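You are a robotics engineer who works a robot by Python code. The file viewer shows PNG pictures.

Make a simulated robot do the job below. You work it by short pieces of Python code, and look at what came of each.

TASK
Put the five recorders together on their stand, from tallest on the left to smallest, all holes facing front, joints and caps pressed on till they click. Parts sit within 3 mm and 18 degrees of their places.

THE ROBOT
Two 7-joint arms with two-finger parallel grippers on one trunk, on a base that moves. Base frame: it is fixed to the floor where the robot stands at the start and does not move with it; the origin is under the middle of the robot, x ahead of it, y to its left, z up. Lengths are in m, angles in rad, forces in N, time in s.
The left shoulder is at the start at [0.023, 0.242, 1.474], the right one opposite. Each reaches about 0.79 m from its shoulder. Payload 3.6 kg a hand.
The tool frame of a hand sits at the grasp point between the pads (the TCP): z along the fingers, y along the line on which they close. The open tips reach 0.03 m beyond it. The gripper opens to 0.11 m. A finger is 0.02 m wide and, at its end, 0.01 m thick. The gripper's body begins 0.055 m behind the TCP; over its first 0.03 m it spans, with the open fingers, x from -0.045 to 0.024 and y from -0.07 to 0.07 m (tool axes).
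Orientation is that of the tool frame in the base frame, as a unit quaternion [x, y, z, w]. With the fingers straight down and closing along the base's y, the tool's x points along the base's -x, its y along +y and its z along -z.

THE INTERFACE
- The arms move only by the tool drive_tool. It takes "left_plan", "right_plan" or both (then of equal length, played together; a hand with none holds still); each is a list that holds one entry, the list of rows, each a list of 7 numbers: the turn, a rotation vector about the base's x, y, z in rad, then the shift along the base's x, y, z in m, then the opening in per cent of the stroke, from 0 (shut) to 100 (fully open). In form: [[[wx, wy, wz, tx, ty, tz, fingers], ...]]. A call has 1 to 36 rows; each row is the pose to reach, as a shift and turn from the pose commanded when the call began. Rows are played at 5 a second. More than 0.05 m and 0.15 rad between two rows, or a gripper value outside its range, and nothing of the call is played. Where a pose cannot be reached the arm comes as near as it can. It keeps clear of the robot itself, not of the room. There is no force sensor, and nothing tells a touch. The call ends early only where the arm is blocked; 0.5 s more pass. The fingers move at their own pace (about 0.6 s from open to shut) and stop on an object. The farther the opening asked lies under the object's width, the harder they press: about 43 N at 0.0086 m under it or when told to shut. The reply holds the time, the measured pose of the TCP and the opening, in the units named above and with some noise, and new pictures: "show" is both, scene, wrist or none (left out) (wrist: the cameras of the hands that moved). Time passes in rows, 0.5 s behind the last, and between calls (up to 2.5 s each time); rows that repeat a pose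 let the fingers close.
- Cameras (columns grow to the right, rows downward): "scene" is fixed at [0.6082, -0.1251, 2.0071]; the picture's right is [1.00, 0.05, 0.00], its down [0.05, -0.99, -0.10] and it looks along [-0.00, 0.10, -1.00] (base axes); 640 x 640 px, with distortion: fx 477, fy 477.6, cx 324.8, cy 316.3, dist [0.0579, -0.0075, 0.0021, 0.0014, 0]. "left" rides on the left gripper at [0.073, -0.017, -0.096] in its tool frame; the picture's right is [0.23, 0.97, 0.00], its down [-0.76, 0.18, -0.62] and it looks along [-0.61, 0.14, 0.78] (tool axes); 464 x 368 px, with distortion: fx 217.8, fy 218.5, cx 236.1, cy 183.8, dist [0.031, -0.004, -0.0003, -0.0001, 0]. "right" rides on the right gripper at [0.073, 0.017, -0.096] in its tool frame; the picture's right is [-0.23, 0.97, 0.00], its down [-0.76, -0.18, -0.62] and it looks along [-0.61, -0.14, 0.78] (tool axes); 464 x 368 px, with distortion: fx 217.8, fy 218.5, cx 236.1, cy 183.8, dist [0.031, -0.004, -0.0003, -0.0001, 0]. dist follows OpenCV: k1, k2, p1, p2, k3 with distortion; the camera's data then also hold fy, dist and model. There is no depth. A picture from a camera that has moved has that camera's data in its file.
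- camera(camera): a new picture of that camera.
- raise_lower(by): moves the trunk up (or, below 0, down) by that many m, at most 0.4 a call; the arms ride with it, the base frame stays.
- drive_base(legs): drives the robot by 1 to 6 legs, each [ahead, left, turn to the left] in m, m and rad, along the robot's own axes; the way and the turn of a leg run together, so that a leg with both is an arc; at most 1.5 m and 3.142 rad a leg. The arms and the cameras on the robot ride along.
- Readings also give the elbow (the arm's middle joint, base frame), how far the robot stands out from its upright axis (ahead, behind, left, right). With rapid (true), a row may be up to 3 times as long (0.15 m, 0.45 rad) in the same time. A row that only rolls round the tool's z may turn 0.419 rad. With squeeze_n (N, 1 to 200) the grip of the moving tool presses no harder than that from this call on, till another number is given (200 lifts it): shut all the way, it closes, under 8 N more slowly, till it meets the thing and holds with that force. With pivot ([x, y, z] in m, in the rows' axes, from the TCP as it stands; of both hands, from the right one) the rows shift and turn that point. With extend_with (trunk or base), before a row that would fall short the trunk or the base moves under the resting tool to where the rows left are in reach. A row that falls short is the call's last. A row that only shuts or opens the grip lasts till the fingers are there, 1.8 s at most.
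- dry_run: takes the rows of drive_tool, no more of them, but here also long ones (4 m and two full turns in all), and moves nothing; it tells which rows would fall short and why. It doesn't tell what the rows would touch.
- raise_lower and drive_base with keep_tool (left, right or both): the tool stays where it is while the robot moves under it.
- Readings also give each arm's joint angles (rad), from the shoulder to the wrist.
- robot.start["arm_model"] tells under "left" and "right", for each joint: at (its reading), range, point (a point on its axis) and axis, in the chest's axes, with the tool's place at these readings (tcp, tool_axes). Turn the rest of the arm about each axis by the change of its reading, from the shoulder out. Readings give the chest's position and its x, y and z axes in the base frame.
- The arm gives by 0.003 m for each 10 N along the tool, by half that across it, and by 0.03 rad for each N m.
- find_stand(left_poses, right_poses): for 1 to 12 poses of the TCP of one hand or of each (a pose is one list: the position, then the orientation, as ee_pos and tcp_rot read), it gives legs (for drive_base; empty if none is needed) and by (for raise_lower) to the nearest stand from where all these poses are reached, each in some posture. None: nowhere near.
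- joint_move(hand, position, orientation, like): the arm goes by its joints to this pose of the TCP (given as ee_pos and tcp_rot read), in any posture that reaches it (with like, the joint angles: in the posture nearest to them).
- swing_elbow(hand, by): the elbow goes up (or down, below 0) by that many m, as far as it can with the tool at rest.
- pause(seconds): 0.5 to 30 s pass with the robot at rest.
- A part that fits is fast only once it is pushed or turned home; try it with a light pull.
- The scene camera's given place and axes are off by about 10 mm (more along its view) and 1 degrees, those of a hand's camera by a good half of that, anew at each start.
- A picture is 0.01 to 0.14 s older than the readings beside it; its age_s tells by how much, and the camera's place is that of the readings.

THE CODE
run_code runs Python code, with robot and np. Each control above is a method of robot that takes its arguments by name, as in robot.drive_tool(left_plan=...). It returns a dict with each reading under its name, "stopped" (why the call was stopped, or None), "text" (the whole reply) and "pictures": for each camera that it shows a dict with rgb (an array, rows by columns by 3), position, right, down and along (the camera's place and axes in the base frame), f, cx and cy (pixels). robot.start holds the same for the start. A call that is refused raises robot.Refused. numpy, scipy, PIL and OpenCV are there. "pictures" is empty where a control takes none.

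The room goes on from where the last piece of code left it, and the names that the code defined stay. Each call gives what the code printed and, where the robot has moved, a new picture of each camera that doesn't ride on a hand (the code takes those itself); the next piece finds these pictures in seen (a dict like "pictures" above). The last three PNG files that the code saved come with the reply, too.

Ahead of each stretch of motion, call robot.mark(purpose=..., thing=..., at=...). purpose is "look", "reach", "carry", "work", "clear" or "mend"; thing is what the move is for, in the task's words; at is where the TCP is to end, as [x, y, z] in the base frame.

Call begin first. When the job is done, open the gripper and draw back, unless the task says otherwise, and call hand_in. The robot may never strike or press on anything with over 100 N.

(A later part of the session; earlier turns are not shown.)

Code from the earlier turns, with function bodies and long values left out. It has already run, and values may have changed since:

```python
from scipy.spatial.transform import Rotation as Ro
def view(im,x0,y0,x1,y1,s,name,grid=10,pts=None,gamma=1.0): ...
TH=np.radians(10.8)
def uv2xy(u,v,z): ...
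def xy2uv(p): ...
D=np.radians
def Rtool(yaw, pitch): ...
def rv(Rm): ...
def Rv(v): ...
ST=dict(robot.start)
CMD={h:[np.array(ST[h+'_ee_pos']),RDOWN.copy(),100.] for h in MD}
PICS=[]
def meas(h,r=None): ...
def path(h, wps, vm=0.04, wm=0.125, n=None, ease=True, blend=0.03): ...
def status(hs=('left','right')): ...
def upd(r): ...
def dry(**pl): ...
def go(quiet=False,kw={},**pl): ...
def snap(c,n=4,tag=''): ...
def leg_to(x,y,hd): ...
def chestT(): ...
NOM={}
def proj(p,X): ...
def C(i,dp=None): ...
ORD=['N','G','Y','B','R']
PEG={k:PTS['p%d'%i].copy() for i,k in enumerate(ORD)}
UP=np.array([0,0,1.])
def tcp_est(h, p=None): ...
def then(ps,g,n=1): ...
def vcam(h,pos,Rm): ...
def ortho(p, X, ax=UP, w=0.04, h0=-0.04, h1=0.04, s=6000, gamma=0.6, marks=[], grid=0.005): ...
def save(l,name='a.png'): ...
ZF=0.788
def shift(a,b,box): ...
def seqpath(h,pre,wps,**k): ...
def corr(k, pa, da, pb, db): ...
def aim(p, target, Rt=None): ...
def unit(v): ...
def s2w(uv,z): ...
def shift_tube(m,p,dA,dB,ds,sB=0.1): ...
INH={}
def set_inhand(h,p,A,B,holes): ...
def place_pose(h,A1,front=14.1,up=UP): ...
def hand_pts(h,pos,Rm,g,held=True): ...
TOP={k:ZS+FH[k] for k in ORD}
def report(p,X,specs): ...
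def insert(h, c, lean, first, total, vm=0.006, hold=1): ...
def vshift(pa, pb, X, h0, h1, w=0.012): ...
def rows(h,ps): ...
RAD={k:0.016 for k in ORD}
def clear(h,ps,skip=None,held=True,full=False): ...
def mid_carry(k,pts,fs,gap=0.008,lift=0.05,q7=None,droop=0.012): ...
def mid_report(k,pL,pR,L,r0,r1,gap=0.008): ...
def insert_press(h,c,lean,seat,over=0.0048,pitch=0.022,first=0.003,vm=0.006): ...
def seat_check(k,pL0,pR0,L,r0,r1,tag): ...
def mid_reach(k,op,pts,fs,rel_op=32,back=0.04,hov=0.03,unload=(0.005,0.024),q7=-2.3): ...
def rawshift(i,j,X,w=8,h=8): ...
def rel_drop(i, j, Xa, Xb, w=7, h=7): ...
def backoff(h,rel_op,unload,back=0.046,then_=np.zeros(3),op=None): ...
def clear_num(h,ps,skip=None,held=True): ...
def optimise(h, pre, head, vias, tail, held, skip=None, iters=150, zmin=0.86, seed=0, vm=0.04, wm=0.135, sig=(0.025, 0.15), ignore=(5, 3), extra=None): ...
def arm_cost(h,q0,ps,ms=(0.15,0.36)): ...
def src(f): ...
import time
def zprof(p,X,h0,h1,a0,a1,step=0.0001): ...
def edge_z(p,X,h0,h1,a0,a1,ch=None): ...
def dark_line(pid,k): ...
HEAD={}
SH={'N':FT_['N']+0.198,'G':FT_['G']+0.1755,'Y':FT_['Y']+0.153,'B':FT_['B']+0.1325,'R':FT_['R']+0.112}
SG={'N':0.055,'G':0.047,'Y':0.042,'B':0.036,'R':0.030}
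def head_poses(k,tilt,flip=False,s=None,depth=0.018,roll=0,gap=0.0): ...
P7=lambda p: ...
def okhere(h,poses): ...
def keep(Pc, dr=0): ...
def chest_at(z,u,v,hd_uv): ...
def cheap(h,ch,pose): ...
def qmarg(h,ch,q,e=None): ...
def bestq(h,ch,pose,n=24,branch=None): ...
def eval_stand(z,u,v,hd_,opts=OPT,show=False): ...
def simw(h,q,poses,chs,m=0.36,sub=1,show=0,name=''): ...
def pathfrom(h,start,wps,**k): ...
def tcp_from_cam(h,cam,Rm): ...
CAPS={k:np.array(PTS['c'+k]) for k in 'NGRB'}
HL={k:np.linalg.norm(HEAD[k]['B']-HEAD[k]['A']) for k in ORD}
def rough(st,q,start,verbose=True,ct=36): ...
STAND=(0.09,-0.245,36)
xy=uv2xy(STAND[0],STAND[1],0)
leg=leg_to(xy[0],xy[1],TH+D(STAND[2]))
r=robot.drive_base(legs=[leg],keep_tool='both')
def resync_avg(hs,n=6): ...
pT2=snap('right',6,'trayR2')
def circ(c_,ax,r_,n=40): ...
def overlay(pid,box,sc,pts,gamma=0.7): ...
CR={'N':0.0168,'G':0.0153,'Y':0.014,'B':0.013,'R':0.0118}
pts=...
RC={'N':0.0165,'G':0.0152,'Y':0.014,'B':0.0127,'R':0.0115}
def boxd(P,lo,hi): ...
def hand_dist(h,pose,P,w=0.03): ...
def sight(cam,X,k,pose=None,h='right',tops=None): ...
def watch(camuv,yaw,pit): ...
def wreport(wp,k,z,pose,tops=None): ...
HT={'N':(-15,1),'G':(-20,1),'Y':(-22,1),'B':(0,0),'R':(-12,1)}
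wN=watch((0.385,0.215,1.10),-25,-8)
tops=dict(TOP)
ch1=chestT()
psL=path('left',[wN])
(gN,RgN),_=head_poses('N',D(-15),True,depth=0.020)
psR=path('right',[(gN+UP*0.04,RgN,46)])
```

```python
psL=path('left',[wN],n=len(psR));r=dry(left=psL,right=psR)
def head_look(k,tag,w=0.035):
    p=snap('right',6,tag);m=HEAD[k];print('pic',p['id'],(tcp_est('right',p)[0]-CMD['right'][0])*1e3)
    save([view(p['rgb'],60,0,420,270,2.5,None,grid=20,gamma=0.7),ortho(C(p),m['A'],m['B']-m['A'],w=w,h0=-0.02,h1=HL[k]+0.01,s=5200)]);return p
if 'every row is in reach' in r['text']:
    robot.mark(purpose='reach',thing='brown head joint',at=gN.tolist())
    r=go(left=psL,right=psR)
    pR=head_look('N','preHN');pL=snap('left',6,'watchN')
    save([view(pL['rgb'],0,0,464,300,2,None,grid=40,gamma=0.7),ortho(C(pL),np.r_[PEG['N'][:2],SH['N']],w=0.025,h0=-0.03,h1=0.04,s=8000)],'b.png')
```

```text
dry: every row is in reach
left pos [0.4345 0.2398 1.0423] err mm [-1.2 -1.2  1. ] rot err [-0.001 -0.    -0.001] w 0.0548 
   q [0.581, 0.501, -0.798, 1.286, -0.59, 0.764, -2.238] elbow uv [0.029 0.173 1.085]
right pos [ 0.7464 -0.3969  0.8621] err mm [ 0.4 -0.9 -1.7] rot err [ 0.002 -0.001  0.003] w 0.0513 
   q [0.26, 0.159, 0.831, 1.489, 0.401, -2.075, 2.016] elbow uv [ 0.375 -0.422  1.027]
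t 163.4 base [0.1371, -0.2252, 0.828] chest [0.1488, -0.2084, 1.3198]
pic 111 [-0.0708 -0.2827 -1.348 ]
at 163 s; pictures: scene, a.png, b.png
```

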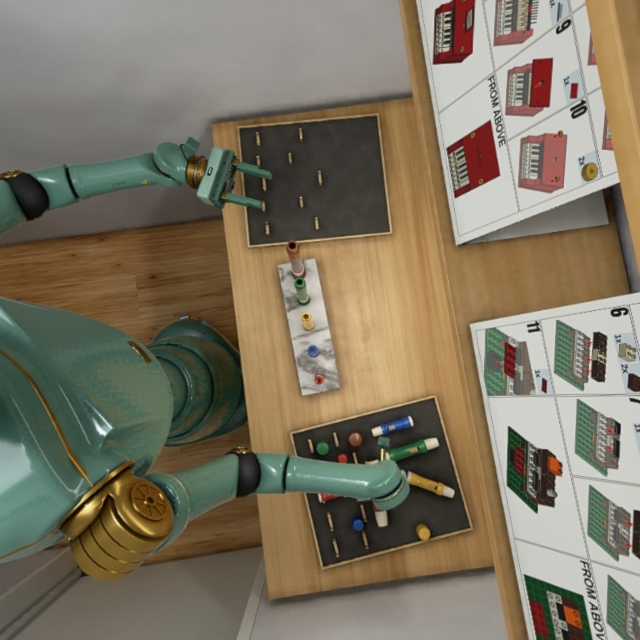

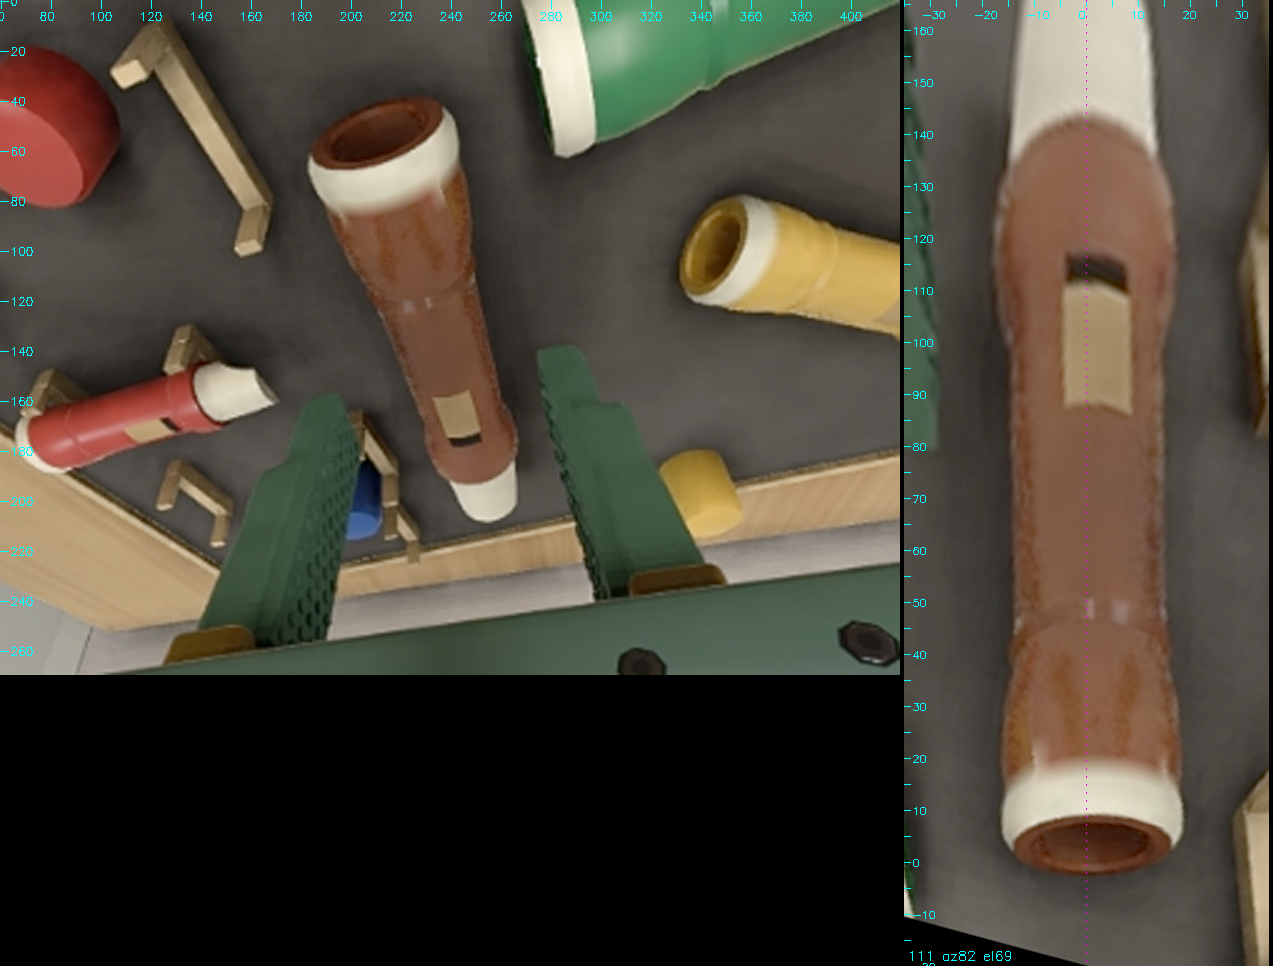

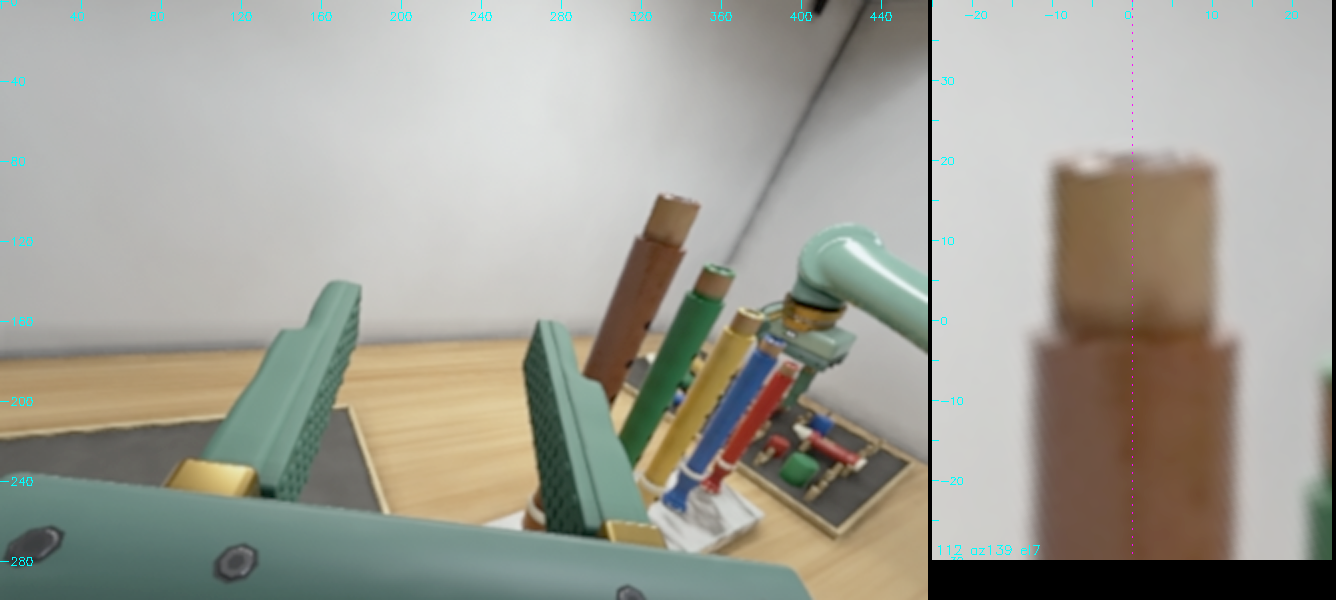

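```python
SH['N']=1.0715;UT={'N':0.022,'G':0.0195,'Y':0.0172,'B':0.015,'R':0.0127}
shift_tube(HEAD['N'],111,1.2,0.05,3.5);RC['N']=0.0173
HEAD['N']['A'][2]=HEAD['N']['B'][2]=0.805;SG['N']=0.053
(g,Rg),_=head_poses('N',D(-15),True,depth=0.0195)
tp,tR=aim(PICS[111],g,Rg);print(tp-CMD['right'][0],np.degrees(rv(tR@CMD['right'][1].T)))
print('tip z',min((g+Rg@np.array([x,0,0.03]))[2] for x in (-.01,.01)))
robot.mark(purpose='reach',thing='brown head joint',at=tp.tolist())
r=go(right=then(path('right',[(tp,tR,46)],vm=0.02),0,1))
pR=head_look('N','gripHN')
```

```text
[-0.0002 -0.0004 -0.0391] [-0.1801  0.1012  0.5937]
tip z 0.7922695883729396
right pos [ 0.7471 -0.3949  0.8226] err mm [ 1.3  1.6 -2.1] rot err [-0.002 -0.001  0.002] w 0.027 
   q [0.227, 0.19, 0.777, 1.354, 0.36, -1.901, 2.002] elbow uv [ 0.373 -0.439  1.023]
t 165.4 base [0.1371, -0.2252, 0.828] chest [0.1489, -0.2083, 1.3198]
pic 113 [ 0.4073  1.4852 -1.5639]
at 165 s; pictures: scene, a.png
```

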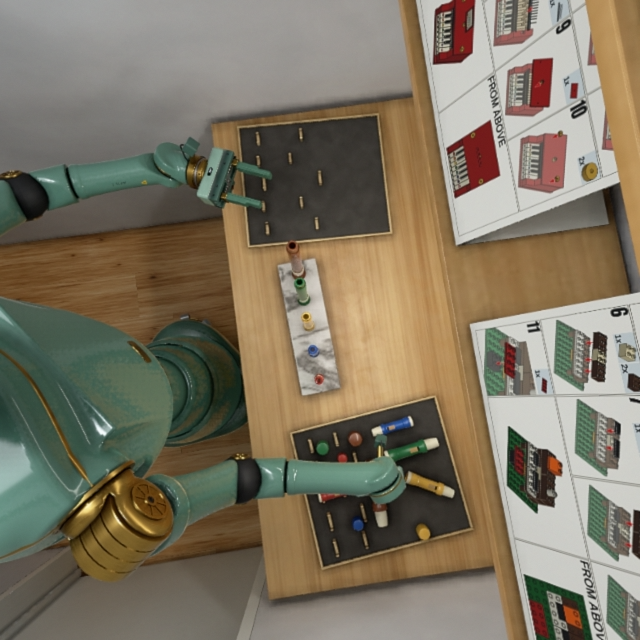

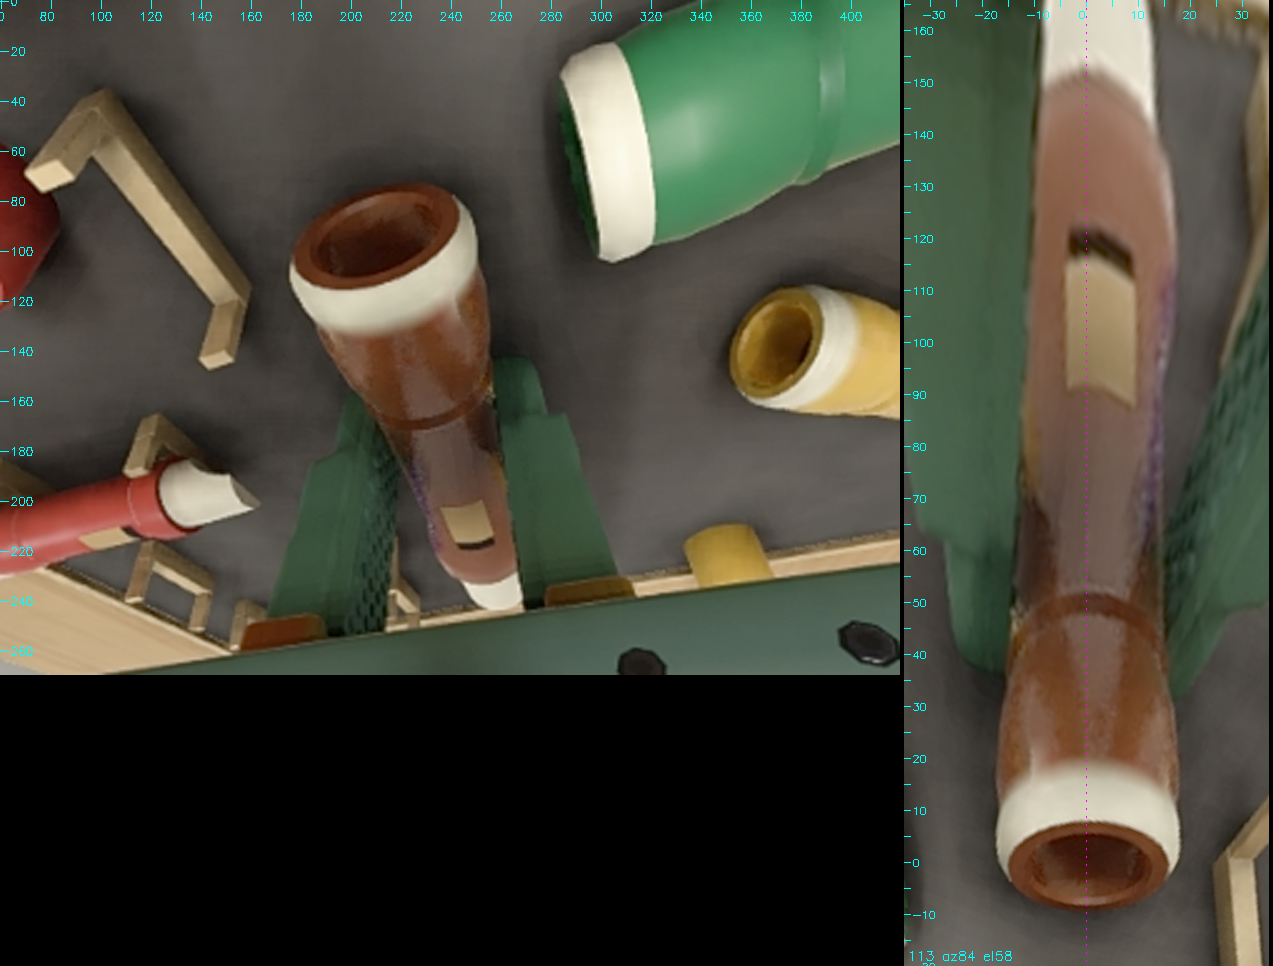

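```python
shift_tube(HEAD['N'],113,0.4,0.15,-0.7)
set_inhand('right',pR,HEAD['N']['A'],HEAD['N']['B'],UP)
def hand_pts(h,pos,Rm,g,held=True):
    w=max(g*0.0011,0.028 if (held and INH.get(h)) else 0.02)/2;cam=NOM[h][0]
    P=[[x,s*(w+0.01),0.03] for x in(-.01,.01) for s in(-1,1)]+[[x,s*(w+0.017),0.004] for x in(-.01,.01) for s in(-1,1)]+[[x,s*max(0.058,w+0.018),z] for x in(-0.045,-0.01,0.024) for s in(-1,-.5,0,.5,1) for z in(-0.055,-0.085)]
    P+=[list(cam+np.array([a,b,c_])) for a in(-.02,.025) for b in(-.025,0,.025) for c_ in(-.035,0.012)]
    P+=[[0.045*np.cos(a),0.045*np.sin(a),-0.13] for a in np.arange(8)*np.pi/4]+[[0.06*np.cos(a),0.06*np.sin(a),-0.19] for a in np.arange(8)*np.pi/4]
    n=len(P);rr=0.014
    if held and INH.get(h):
        I=INH[h];rr=I.get('r',0.016);P+=[list(I['A']+I['ax']*s) for s in np.linspace(rr*0.5,max(rr*0.5,I['L']-rr*0.5),8)]
    rad=np.r_[np.zeros(n),np.full(len(P)-n,rr)]
    return pos+np.array(P)@Rm.T,rad
def arm_cost2(h,q0,ps,ms=(0.2,0.36)):
    ch=chestT();cost=0;info=[];c_,C_=ch
    for m in ms:
        Q,mm=simw(h,q0,ps,ch,m=m)
        cost+=sum(40*max(0,t-mm[k_]) for k_,t in (('j',0.04),('fold',0.02),('reach',0.01),('keep',0.025),('wall',0.025),('tab',0.03)))+(20*max(0,0.0-mm['sing']) if h=='right' else 0)+300*max(0,mm['err']-0.001)
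        dq=np.abs(np.diff(np.vstack([q0,Q]),axis=0)).max();cost+=3*max(0,dq-0.27)
        info.append('m%.2f '%m+' '.join('%s %.3f'%kv for kv in mm.items())+' dq %.2f q %s'%(dq,np.round(Q[-1],2)))
    return cost,info
def optimise2(h,pre,head,vias,tail,held,skip=None,iters=150,zmin=0.845,seed=0,vm=0.04,wm=0.135,sig=(0.025,0.15),ignore=(2,3),rec=0.025,extra=None,ms=(0.36,)):
    rs=np.random.RandomState(seed);q0=np.array(ST[h+'_joint angles']);n0=len(pre);o='left' if h=='right' else 'right'
    def build(v):
        w=head+v+tail
        return seqpath(h,pre,w,vm=vm,wm=wm,blend=0.018) if pre else path(h,w,vm=vm,wm=wm,blend=0.018)
    def cost(v,ms=ms):
        ps=build(v);cl=clear_num(h,ps,skip,held);a,info=arm_cost2(h,q0,ps,ms);mid=cl[n0+ignore[0]:len(ps)-ignore[1]]
        W=[pre[-1] if pre else CMD[h]]+head+v+tail
        ln=sum(np.linalg.norm(b[0]-a_[0])/vm+np.linalg.norm(rv(b[1]@a_[1].T))/wm for a_,b in zip(W,W[1:]))
        return a+0.03*ln+100*max(0,rec-mid[:,1].min())+100*max(0,zmin-mid[:,0].min())+100*max(0,0.03-mid[:,2].min())+(extra(ps) if extra else 0),info
    best=[list(x) for x in vias];bc,bi=cost(best);c0=bc
    for it in range(iters):
        s=1.0 if it<iters*0.6 else 0.4;v=[list(x) for x in best]
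        for j in (range(len(v)) if rs.rand()<0.3 else [rs.randint(len(v))]):
            v[j][0]=v[j][0]+rs.randn(3)*sig[0]*s;v[j][1]=Rv(rs.randn(3)*sig[1]*s)@v[j][1]
        c_,i_=cost(v)
        if c_<bc: best,bc,bi=v,c_,i_
    print('cost %.2f -> %.2f'%(c0,bc));[print('  ',x) for x in cost(best,(0.15,0.36))[1]];print('  vias',[np.round(xy2uv(x[0]),3).tolist() for x in best])
    globals()['LASTV']=best
    return build(best)
def slerpR(Ra,Rb,f): return Rv(rv(Rb@Ra.T)*f)@Ra
INH['right']['r']=0.0175
k='N';g,Rg,_=CMD['right'];p1,R1=place_pose('right',np.r_[PEG[k][:2],SH[k]+UT[k]+0.007]);print(xy2uv(p1))
vias=[[uv2xy(0.56,-0.40,0.98),slerpR(Rg,R1,0.4),0],[uv2xy(0.49,-0.2,1.12),slerpR(Rg,R1,0.85),0]]
t0=time.time()
ps=optimise2('right',[],[(g+UP*0.045,Rg,0)],vias,[(p1+UP*0.028,R1,0),(p1,R1,0)],True,iters=200,ignore=(2,3))
for x in ps:x[2]=0
print(time.time()-t0);clear('right',ps);Q,_=simw('right',ST['right_joint angles'],ps,chestT(),show=4)
```

```text
{'A': array([ 0.0501, -0.0007,  0.0054]), 'ax': array([-0.9649,  0.0025,  0.2626]), 'holes': array([-0.2626, -0.0017, -0.9649]), 'L': np.float64(0.15573513650002047)}
[0.5218 0.0055 1.1474]
cost 2.51 -> 1.03
   m0.15 j 0.065 fold 0.042 reach 0.161 keep 0.027 wall 0.205 tab 0.116 sing 0.181 err 0.000 dq 0.16 q [ 0.52 -0.06 -1.    1.55 -0.86 -1.91  1.91]
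   m0.36 j 0.065 fold 0.042 reach 0.161 keep 0.027 wall 0.205 tab 0.116 sing 0.181 err 0.000 dq 0.16 q [ 0.52 -0.06 -1.    1.55 -0.86 -1.91  1.92]
  vias [[0.581, -0.448, 0.96], [0.502, -0.171, 1.121]]
16.898492336273193
rows 22 low z [0.806, 0.836, 0.851, 0.864, 0.877, 0.891, 0.905, 0.921, 0.938, 0.956, 0.974, 0.985, 0.993, 1.001, 1.011, 1.017, 1.023, 1.029, 1.036, 1.043, 1.032, 1.019] 
  recorders mm [153, 143, 113, 86, 64, 41, 37, 28, 32, 50, 27, 25, 37, 36, 49, 46, 43, 31, 29, 21, 12, -2] 
  wall 0.118@0 other hand 0.067@21 umax 0.72
    0 [ 0.24  0.17  0.81  1.43  0.38 -1.99  2.  ] elb [ 0.37 -0.43  1.02]
    4 [ 0.01  0.    0.56  1.98  0.24 -2.09  1.92] elb [ 0.29 -0.42  1.01]
    8 [-0.21  0.01  0.03  2.28 -0.19 -2.04  1.98] elb [ 0.23 -0.45  1.01]
   12 [-0.09  0.07 -0.54  2.2  -0.69 -2.1   2.06] elb [ 0.26 -0.43  1.01]
   16 [ 0.23  0.05 -0.88  1.95 -0.88 -2.08  1.93] elb [ 0.32 -0.36  1.01]
   20 [ 0.53 -0.06 -0.99  1.58 -0.85 -1.91  1.87] elb [ 0.37 -0.29  1.05]
   21 [ 0.52 -0.06 -1.    1.55 -0.86 -1.91  1.92] elb [ 0.37 -0.29  1.05]
at 165 s; pictures: none, as the robot has not moved
```

```python
def joint_look(k,tag,z,h0=-0.03,h1=0.06,w=0.026,s=9000):
    X=np.r_[PEG[k][:2],z];pL=snap('left',6,tag);pR=snap('right',6,tag)
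    print('pics L',pL['id'],'R',pR['id'],'err',(tcp_est('right',pR)[0]-CMD['right'][0])*1e3)
    save([ortho(C(pL),X,w=w,h0=h0,h1=h1,s=s,gamma=0.7),ortho(C(pR),X,w=w,h0=h0,h1=h1,s=s,gamma=0.7),ortho(C(pL),X,w=0.04,h0=-0.06,h1=0.21,s=3000,gamma=0.7),ortho(C(pR),X,w=0.04,h0=-0.06,h1=0.21,s=3000,gamma=0.7)])
    return pL,pR,X
r=dry(right=ps)
if 'every row is in reach' in r['text']:
    robot.mark(purpose='carry',thing='brown head joint',at=p1.tolist())
    r=go(right=ps)
    pL,pR,X=joint_look('N','overHN',SH['N'])
    sp=[('body',-25,-8,12.8),('tenon',5,17,10.2),('collar',32,36,17.3),('bulb',42,50,16.8),('body',95,120,14.3),('top',138,146,17)]
    report(pL,X,sp);report(pR,X,sp[:4])
```

```text
dry: every row is in reach
right pos [0.5118 0.1035 1.1463] err mm [ 0.2  0.3 -1.1] rot err [ 0.    -0.003  0.006] w 0.027 
   q [0.517, -0.056, -1.0, 1.539, -0.867, -1.904, 1.918] elbow uv [ 0.362 -0.289  1.048]
t 170.3 base [0.1371, -0.2252, 0.828] chest [0.1486, -0.2082, 1.3199]
pics L 114 R 115 err [-0.391   0.5739 -1.0538]
pic 114 body:[0.22, 12.73] tenon:[0.17, 10.32] collar:[-0.11, 16.11] bulb:[-0.01, 16.15] body:[-0.41, 15.09] top:[2.77, 16.96]
pic 115 body:[-0.09, 14.82] tenon:[1.24, 10.71] collar:[-0.91, 17.66] bulb:[0.24, 16.28]
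at 170 s; pictures: scene, a.png
```

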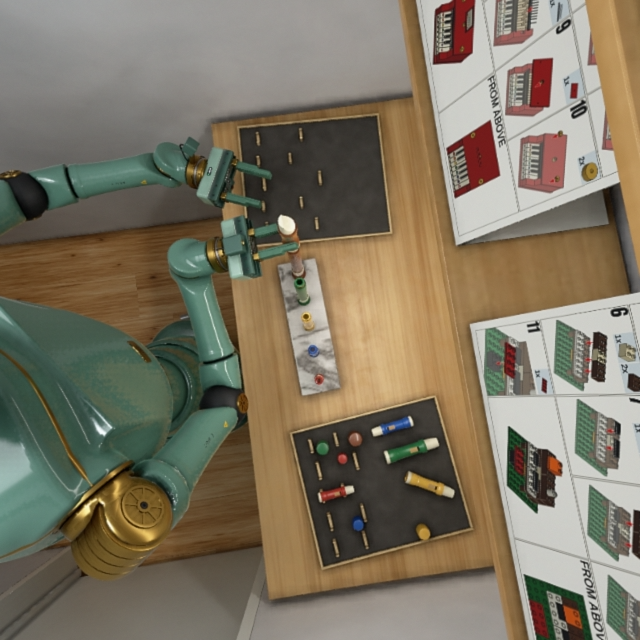

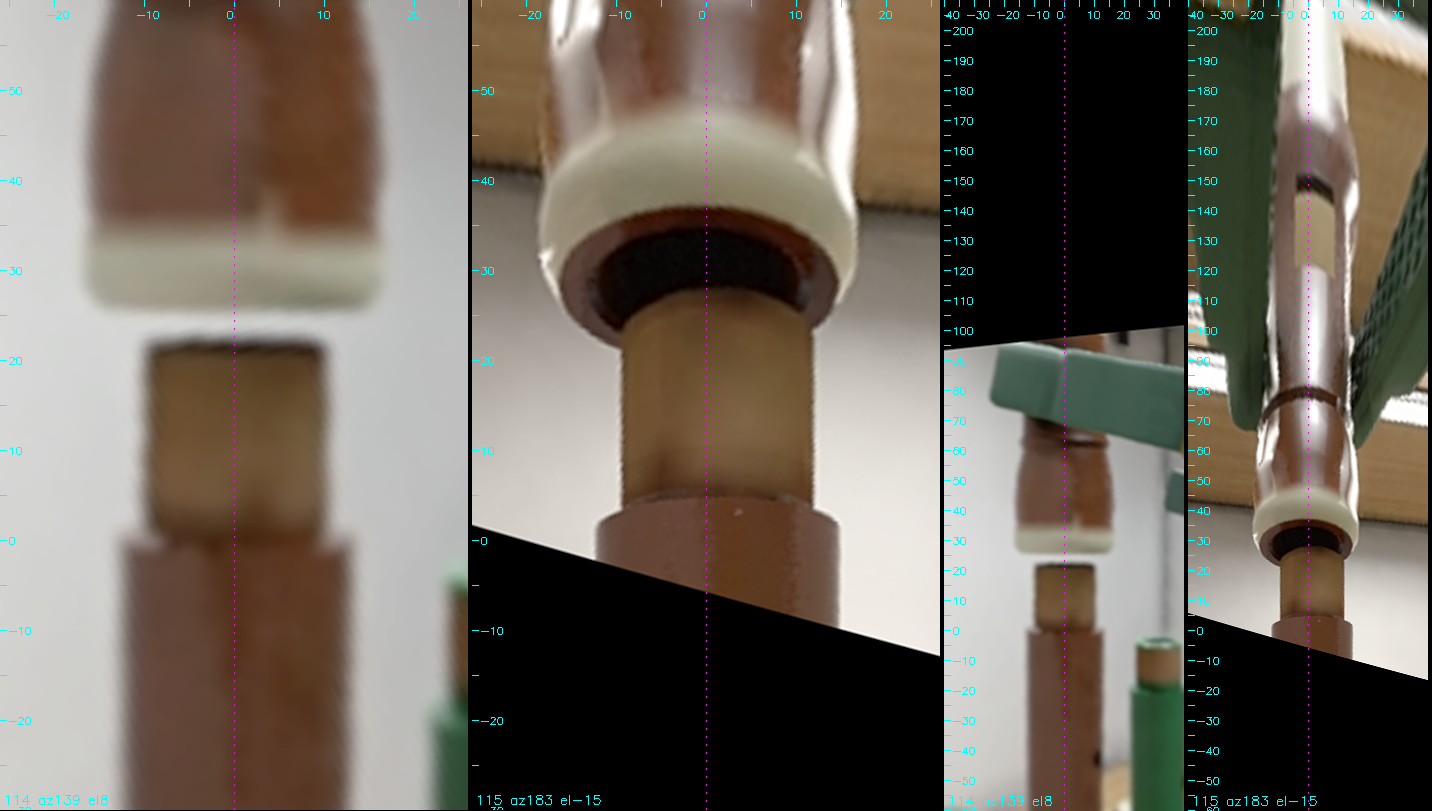

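```python
def give(h,pose,F):
    # command that makes the compliant arm press straight down along the held part's axis with F newtons, the tool staying at pose
    p0,R0,g=pose;I=INH[h];r_=R0@(I['A']-I['ax']*(I['A']@I['ax']));f=-UP*F
    dp=R0@(np.array([0.15,0.15,0.3])*1e-3*(R0.T@f));dw=0.03*np.cross(r_,f)
    return [p0+dp,Rv(dw)@R0,g]
def put_on(h,c,lean,seat,F=50,first=0.002,vm=0.007):
    ps=insert(h,c,lean,first,seat-0.002,vm=vm,hold=0);home=[ps[-1][0]-UP*0.002,ps[-1][1],ps[-1][2]]
    globals()['HOME']=home
    return ps+[give(h,home,F*0.45),give(h,home,F),give(h,home,F)]
c=corr('N',pR,2.15,pL,0.28);print(c*1e3)
ps=put_on('right',c,np.zeros(3),0.0258,F=48);print(len(ps),(ps[-1][0]-HOME[0])*1e3,rv(ps[-1][1]@HOME[1].T))
robot.mark(purpose='work',thing='brown head joint',at=HOME[0].tolist())
pL0,pR0=pL,pR
r=go(right=ps)
pL,pR,X=joint_look('N','setHN',SH['N'])
sp=[('low',-110,-90,12.3),('body',-25,-8,12.8),('collar',5,8,16.6),('bulb',16,24,16.3),('body',75,95,14.3)]
report(pL,X,sp);report(pL0,X,sp[:2])
print('in hand',shift(pR0['rgb'],pR['rgb'],(195,125,255,225)))
```

```text
[ 1.9297 -2.0613  0.    ]
9 [-1.7706 -0.4402 -7.6966] [-0.0056  0.0259  0.    ]
right pos [0.5122 0.1015 1.1212] err mm [0.5 0.8 7.3] rot err [ 0.009 -0.027 -0.002] w 0.027 
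   q [0.497, -0.054, -1.005, 1.473, -0.88, -1.913, 2.004] elbow uv [ 0.363 -0.296  1.044]
t 172.1 base [0.1371, -0.2252, 0.828] chest [0.1474, -0.2101, 1.3195]
pics L 116 R 117 err [0.6415 0.2746 7.9169]
pic 116 low:[2.25, 11.8] body:[2.06, 12.79] collar:[1.99, 16.14] bulb:[2.15, 16.09] body:[2.37, 13.86]
pic 114 low:[1.2, 11.12] body:[0.22, 12.73]
in hand (array([-0.1301, -0.1745]), 0.9320588466288859)
at 172 s; pictures: scene, a.png
```

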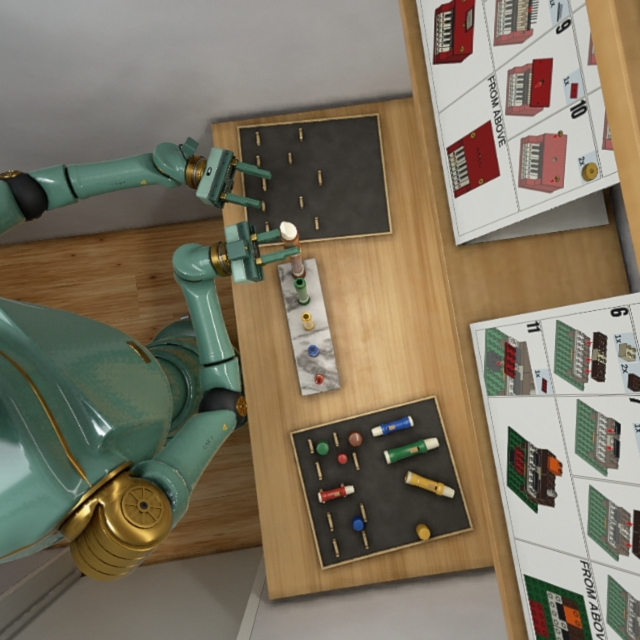

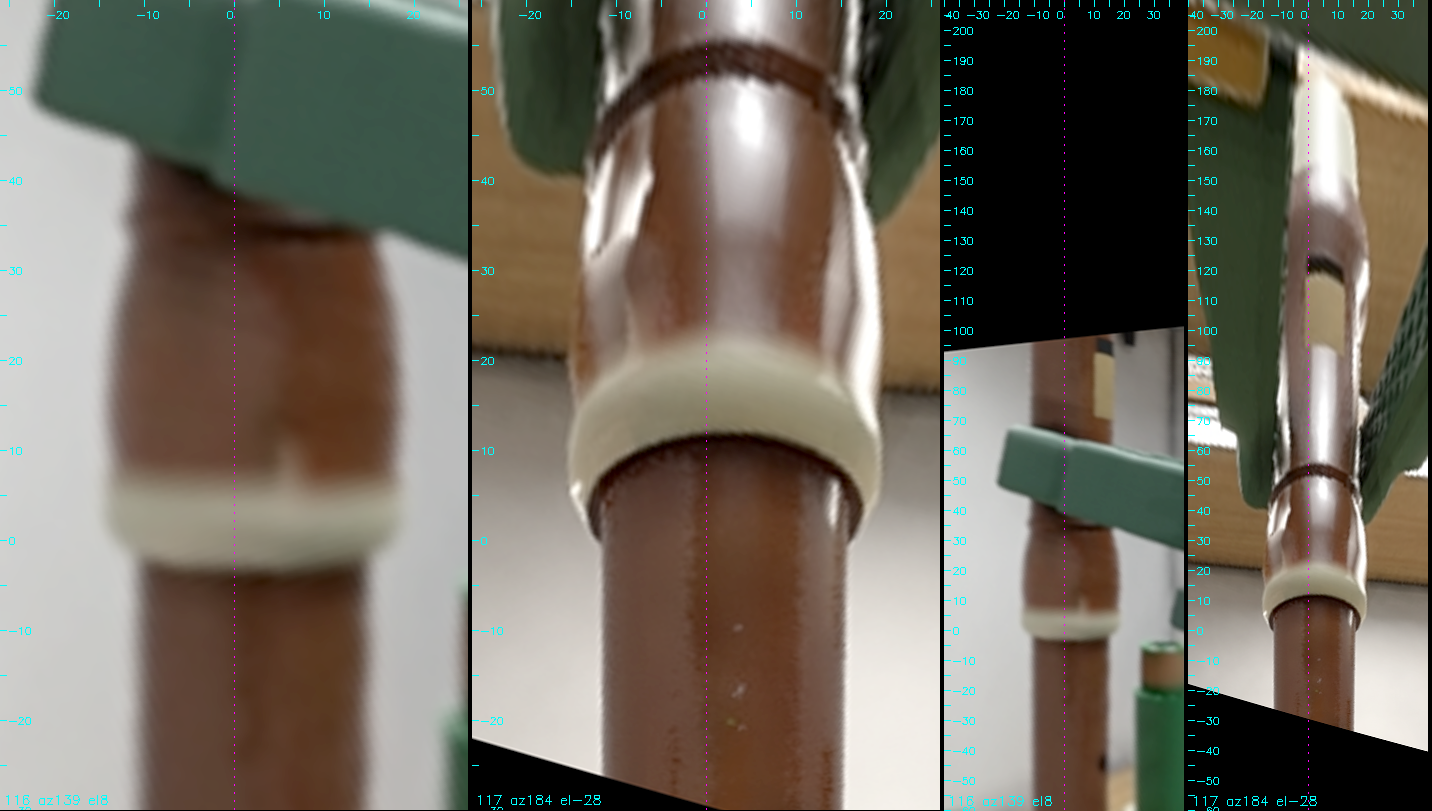

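```python
b,pr_=zprof(pR['id'],X+np.array([0,0,0]),0.004,0.016,0.001,0.004,step=0.0004)
for z_,c_ in zip(b,pr_): print('%.1f'%(z_*1e3),np.round(c_).astype(int),end=' | ')
print()
b,pr_=zprof(pR0['id'],X,0.030,0.040,-0.002,0.000,step=0.0004)
for z_,c_ in zip(b,pr_): print('%.1f'%(z_*1e3),np.round(c_).astype(int),end=' | ')
save([view(pR0['rgb'],170,55,260,135,8,None,gamma=0.6),view(pR['rgb'],170,55,260,135,8,None,gamma=0.6)])
print();print('green shift',vshift(pL0['id'],pL['id'],np.r_[PEG['G'][:2],SH['G']],-0.02,0.025,w=0.011))
```

```text
4.0 [64 38 25] | 4.4 [63 36 25] | 4.8 [61 35 23] | 5.2 [59 33 23] | 5.6 [57 32 22] | 6.0 [55 30 21] | 6.4 [53 29 21] | 6.8 [51 28 20] | 7.2 [49 27 19] | 7.6 [46 26 18] | 8.0 [42 23 16] | 8.4 [38 21 14] | 8.8 [34 18 12] | 9.2 [29 14  9] | 9.6 [25 11  6] | 10.0 [20  8  4] | 10.4 [18  6  3] | 10.8 [14  3  1] | 11.2 [ 8 -1 -1] | 11.6 [13  5  0] | 12.0 [46 37 23] | 12.4 [83 73 54] | 12.8 [95 85 61] | 13.2 [98 88 62] | 13.6 [101  91  65] | 14.0 [103  94  66] | 14.4 [104  95  68] | 14.8 [106  97  70] | 15.2 [109 100  73] | 15.6 [112 104  77] | 
30.0 [2 1 1] | 30.4 [2 1 1] | 30.8 [2 1 1] | 31.2 [2 1 1] | 31.6 [2 1 1] | 32.0 [2 1 1] | 32.4 [2 1 1] | 32.8 [2 1 1] | 33.2 [2 1 1] | 33.6 [2 1 1] | 34.0 [3 1 1] | 34.4 [5 0 0] | 34.8 [11  3  1] | 35.2 [18  5  3] | 35.6 [21  5  2] | 36.0 [21  4  0] | 36.4 [21  3 -1] | 36.8 [28 12  3] | 37.2 [59 45 29] | 37.6 [89 77 56] | 38.0 [95 85 61] | 38.4 [97 87 61] | 38.8 [99 91 64] | 39.2 [101  93  66] | 39.6 [102  93  67] | 40.0 [103  95  69] | 
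green shift (1.32, -1.75)
at 172 s; pictures: a.png
```

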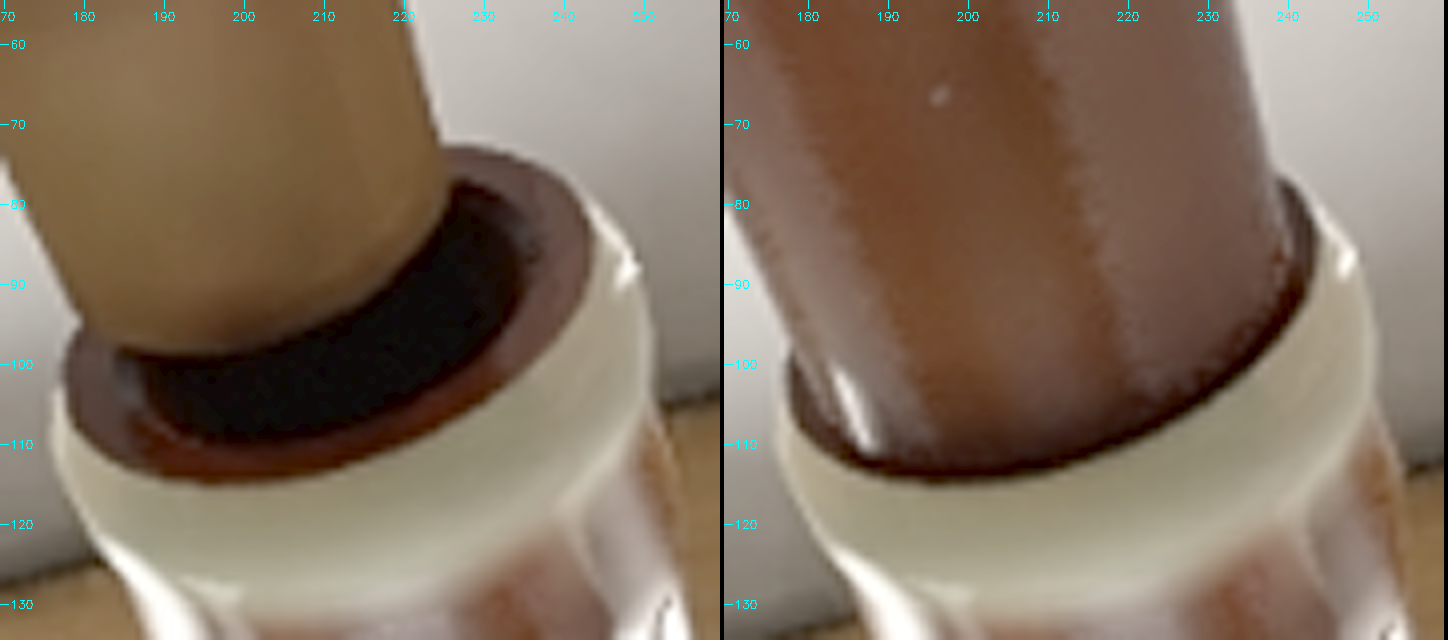

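```python
i0,i1=pL0['id'],pL['id']
print('rim',edge_z(i0,X,23.5,29,-15,-12),edge_z(i0,X,23.5,29,12,15),'shoulder',edge_z(i0,X,-4,3,-12,-11),edge_z(i0,X,-4,3,11.4,12.4))
print('collar top before',edge_z(i0,X,31,39,-14,-8),'after',edge_z(i1,X,3,11,-12,-6))
print('mid hole',vshift(i0,i1,X,-0.055,-0.035,w=0.016),'green',vshift(i0,i1,np.r_[PEG['G'][:2],SH['G']],-0.02,0.025,w=0.011))
print('rim after',edge_z(i1,X,-6,2,-13.3,-11.8),edge_z(i1,X,-6,2,-3,7))
```

```text
rim 25.69 25.48 shoulder 0.14 -0.05
collar top before 34.18 after 6.47
mid hole (1.75, -1.14) green (1.32, -1.75)
rim after -0.62 -2.97
at 172 s; pictures: none, as the robot has not moved
```

```python
def let_go(h,op,back=0.05,F=6):
    u=give(h,HOME,F);p0,R0=u[0],u[1];pre=[u,[p0,R0,op],[p0,R0,op]];a=p0-R0[:,2]*back
    return pre,[a,R0,op]
pre,a=let_go('right',39);INH_last=INH['right'];INH['right']=None
TOP['N']=SH['N']+HL['N'];RAD['N']=0.0172
HEAD['G']['A']=HEAD['G']['A']+unit(HEAD['G']['B']-HEAD['G']['A'])*0.002
(g,Rg),_=head_poses('G',D(-20),True,depth=0.0215)
vias=[[uv2xy(0.48,-0.22,1.07),slerpR(a[1],Rg,0.15),42],[uv2xy(0.58,-0.42,0.97),slerpR(a[1],Rg,0.6),42]]
ps=optimise2('right',pre,[a],vias,[(g+UP*0.04,Rg,42)],False,iters=200,ignore=(2,3),rec=0.03)
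clear('right',ps,held=False);Q,_=simw('right',ST['right_joint angles'],ps,chestT(),show=5);dry(right=ps)
vc=overlay(113,(260,0,464,120),4,[circ(HEAD['G']['A'],HEAD['G']['B']-HEAD['G']['A'],RC['G']),np.linspace(HEAD['G']['A'],HEAD['G']['B'],28)]);save(vc)
```

```text
cost 3.89 -> 1.20
   m0.15 j 0.055 fold 0.086 reach 0.160 keep 0.026 wall 0.067 tab 0.117 sing 0.150 err 0.000 dq 0.23 q [-0.03  0.97 -0.13  1.42  1.12 -1.15  0.83]
   m0.36 j 0.056 fold 0.086 reach 0.160 keep 0.027 wall 0.069 tab 0.118 sing 0.147 err 0.000 dq 0.23 q [-0.03  0.97 -0.14  1.42  1.13 -1.14  0.83]
  vias [[0.429, -0.156, 1.046], [0.51, -0.406, 0.927]]
rows 30 low z [0.992, 0.992, 0.976, 0.939, 0.903, 0.89, 0.889, 0.892, 0.892, 0.894, 0.892, 0.877, 0.861, 0.846, 0.834] 
  recorders mm [3, 14, 14, 13, 23, 30, 53, 56, 77, 72, 67, 58, 49, 51, 34, 36, 47, 59, 55, 59, 56, 56, 62, 74, 88, 104, 122, 145, 168, 178] 
  wall 0.225@29 other hand 0.059@0 umax 0.77
    0 [ 0.5  -0.05 -1.    1.48 -0.87 -1.91  2.  ] elb [ 0.36 -0.29  1.05]
    5 [ 0.34 -0.02 -1.09  1.55 -0.98 -2.05  2.09] elb [ 0.33 -0.33  1.02]
   10 [-0.03  0.19 -0.97  1.71 -1.08 -2.25  2.44] elb [ 0.28 -0.45  1.01]
   15 [-0.29  0.16 -0.58  2.01 -0.69 -2.18  2.48] elb [ 0.22 -0.49  1.02]
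   20 [-0.37  0.21 -0.09  2.16 -0.06 -2.04  2.19] elb [ 0.23 -0.52  1.03]
   25 [-0.3   0.76  0.03  1.89  0.62 -1.48  1.58] elb [ 0.35 -0.62  1.1 ]
   29 [-0.03  0.97 -0.14  1.42  1.13 -1.14  0.83] elb [ 0.43 -0.61  1.14]
dry: every row is in reach
at 172 s; pictures: scene, a.png
```

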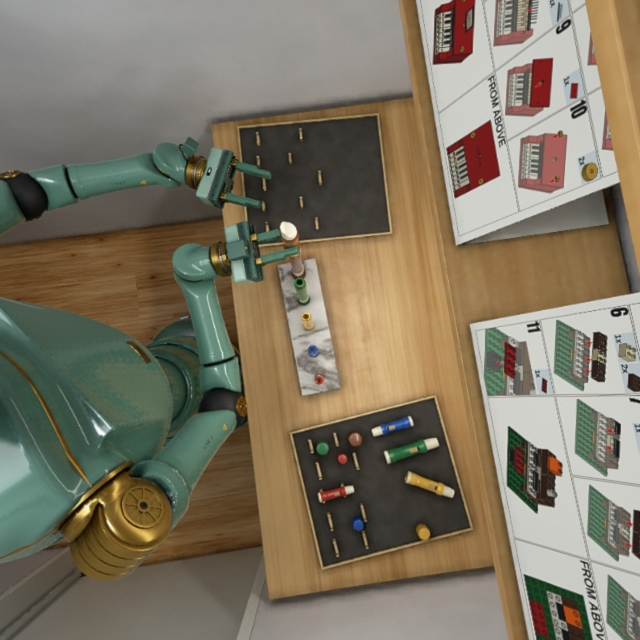

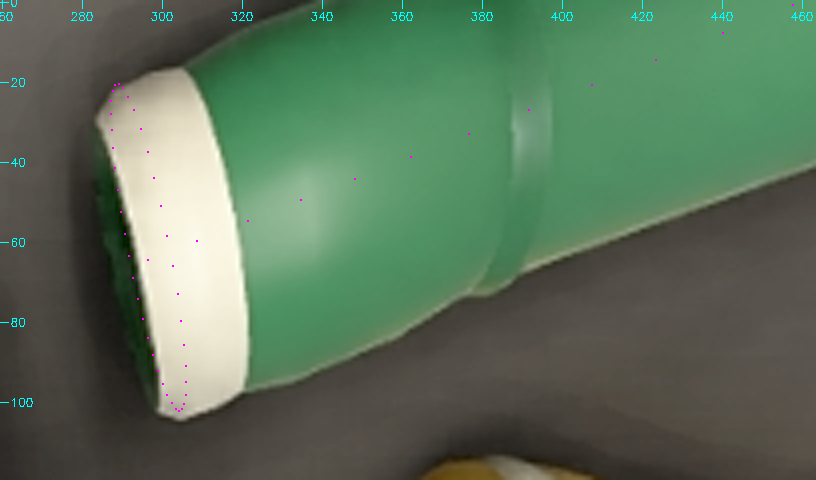

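```python
robot.mark(purpose='clear',thing='brown head joint',at=a[0].tolist())
r=go(right=ps[:2])
robot.mark(purpose='reach',thing='green head joint',at=g.tolist())
r=go(right=ps[3:])
pR=head_look('G','preHG');pL=snap('left',6,'afterHN');X=np.r_[PEG['N'][:2],SH['N']]
report(pL,X,[('low',-110,-90,12.3),('body',-25,-8,12.8),('collar',3,6,16.6),('bulb',16,24,16.3),('body',50,70,14.3)])
save([view(pL['rgb'],200,0,464,300,2.5,None,grid=40,gamma=0.7),ortho(C(pL),np.r_[PEG['G'][:2],SH['G']],w=0.025,h0=-0.03,h1=0.04,s=8000)],'b.png')
```

```text
right pos [0.5135 0.1027 1.1184] err mm [ 0.2  1.7 -2.3] rot err [-0.004 -0.001 -0.003] w 0.0429 
   q [0.496, -0.052, -1.005, 1.473, -0.878, -1.911, 1.997] elbow uv [ 0.363 -0.296  1.044]
t 173.0 base [0.1371, -0.2252, 0.828] chest [0.1495, -0.2078, 1.3194]
right pos [ 0.8085 -0.3255  0.8625] err mm [-0.3 -0.4 -0.9] rot err [-0.004 -0.     0.   ] w 0.0458 
   q [-0.042, 0.962, -0.115, 1.424, 1.119, -1.155, 0.824] elbow uv [ 0.43  -0.612  1.136]
t 178.9 base [0.1371, -0.2252, 0.828] chest [0.1496, -0.2081, 1.3198]
pic 118 [0.7303 0.0819 0.0674]
pic 119 low:[1.62, 11.61] body:[0.9, 12.73] collar:[0.42, 15.92] bulb:[0.95, 16.07] body:[0.94, 13.56]
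at 179 s; pictures: scene, a.png, b.png
```

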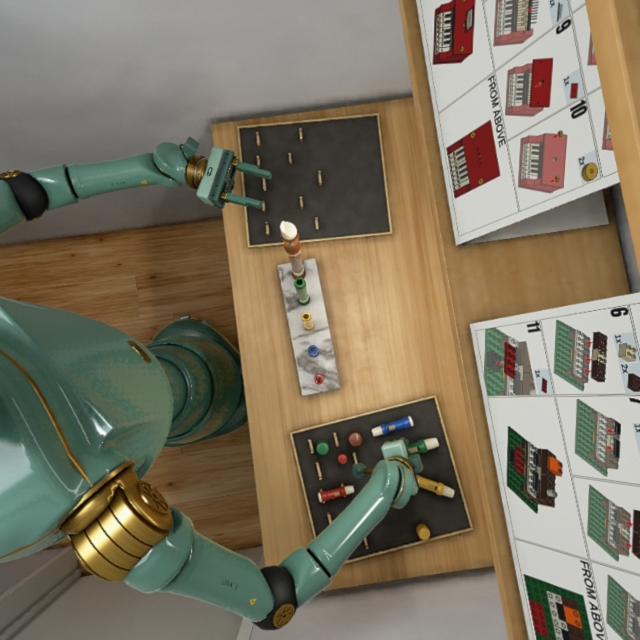

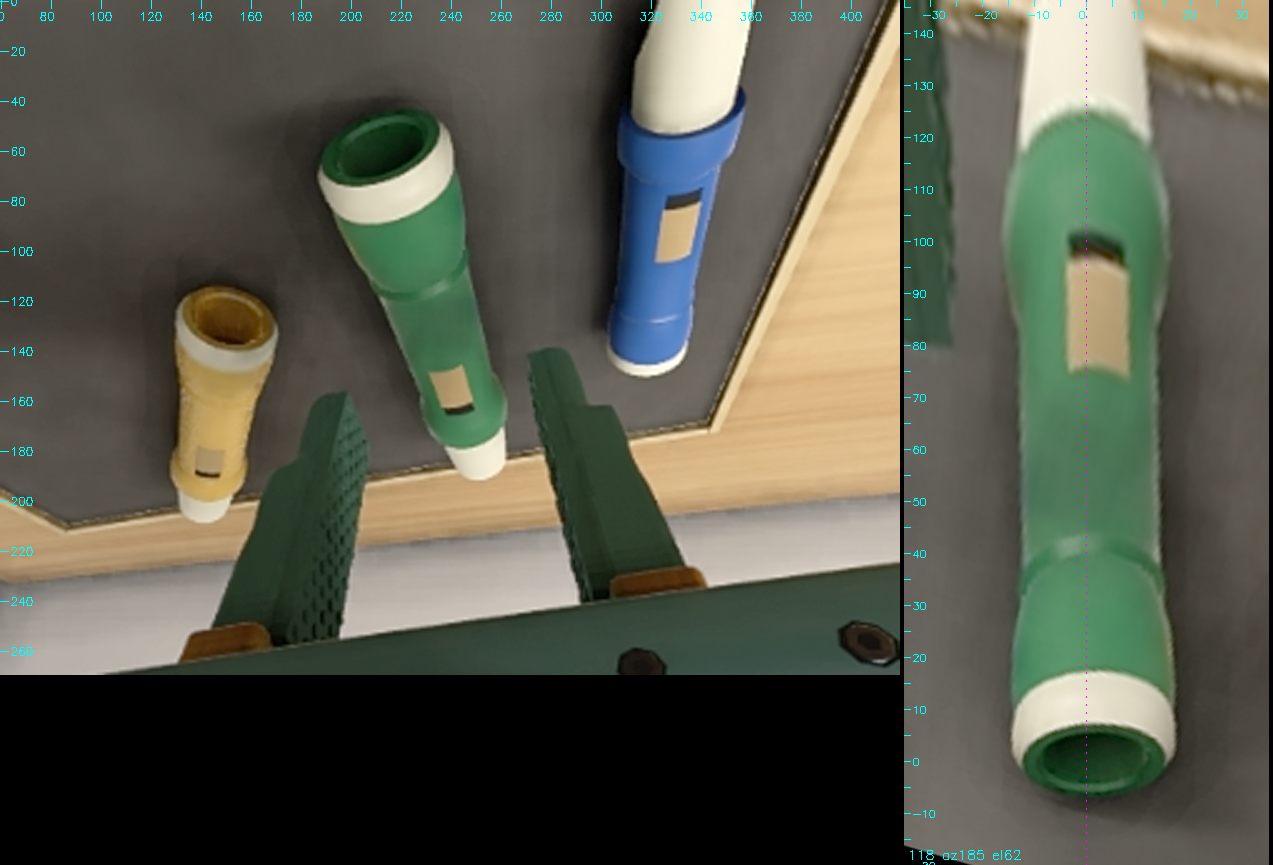

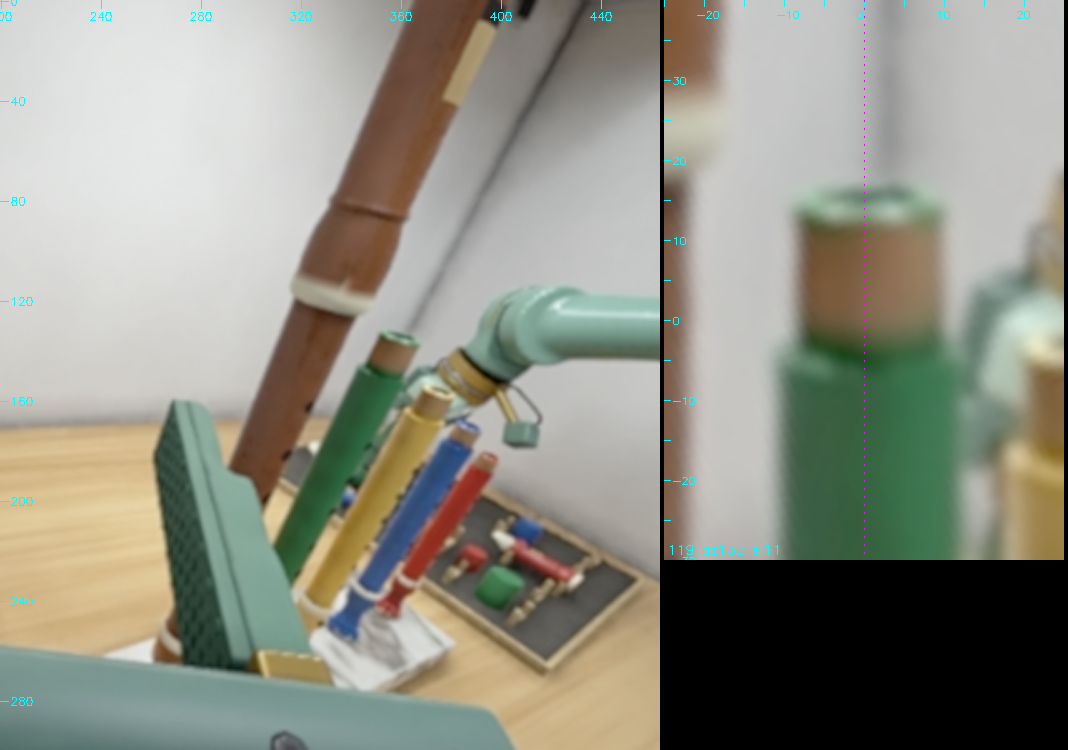

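```python
SH['G']=1.0412;UT['G']=0.0185
shift_tube(HEAD['G'],118,1.4,0.1,0.3);HEAD['G']['A'][2]=HEAD['G']['B'][2]=0.8038
(g,Rg),_=head_poses('G',D(-20),True,depth=0.021)
tp,tR=aim(PICS[118],g,Rg);print(tp-CMD['right'][0],np.degrees(rv(tR@CMD['right'][1].T)))
print('tip z',min((g+Rg@np.array([x,0,0.03]))[2] for x in (-.01,.01)))
robot.mark(purpose='reach',thing='green head joint',at=tp.tolist())
r=go(right=then(path('right',[(tp,tR,42)],vm=0.02),0,1))
pR=head_look('G','gripHG')
```

```text
[-0.0001 -0.0007 -0.0403] [ 0.1529 -0.0579  0.5553]
tip z 0.7919225649796701
right pos [ 0.8083 -0.3246  0.8226] err mm [-0.4  1.2 -0.5] rot err [ 0.002 -0.     0.   ] w 0.0243 
   q [0.014, 0.878, -0.162, 1.283, 1.061, -1.051, 0.71] elbow uv [ 0.426 -0.593  1.116]
t 180.5 base [0.1371, -0.2252, 0.828] chest [0.1497, -0.2081, 1.3198]
pic 120 [-0.538   1.6876 -0.2329]
at 181 s; pictures: scene, a.png
```

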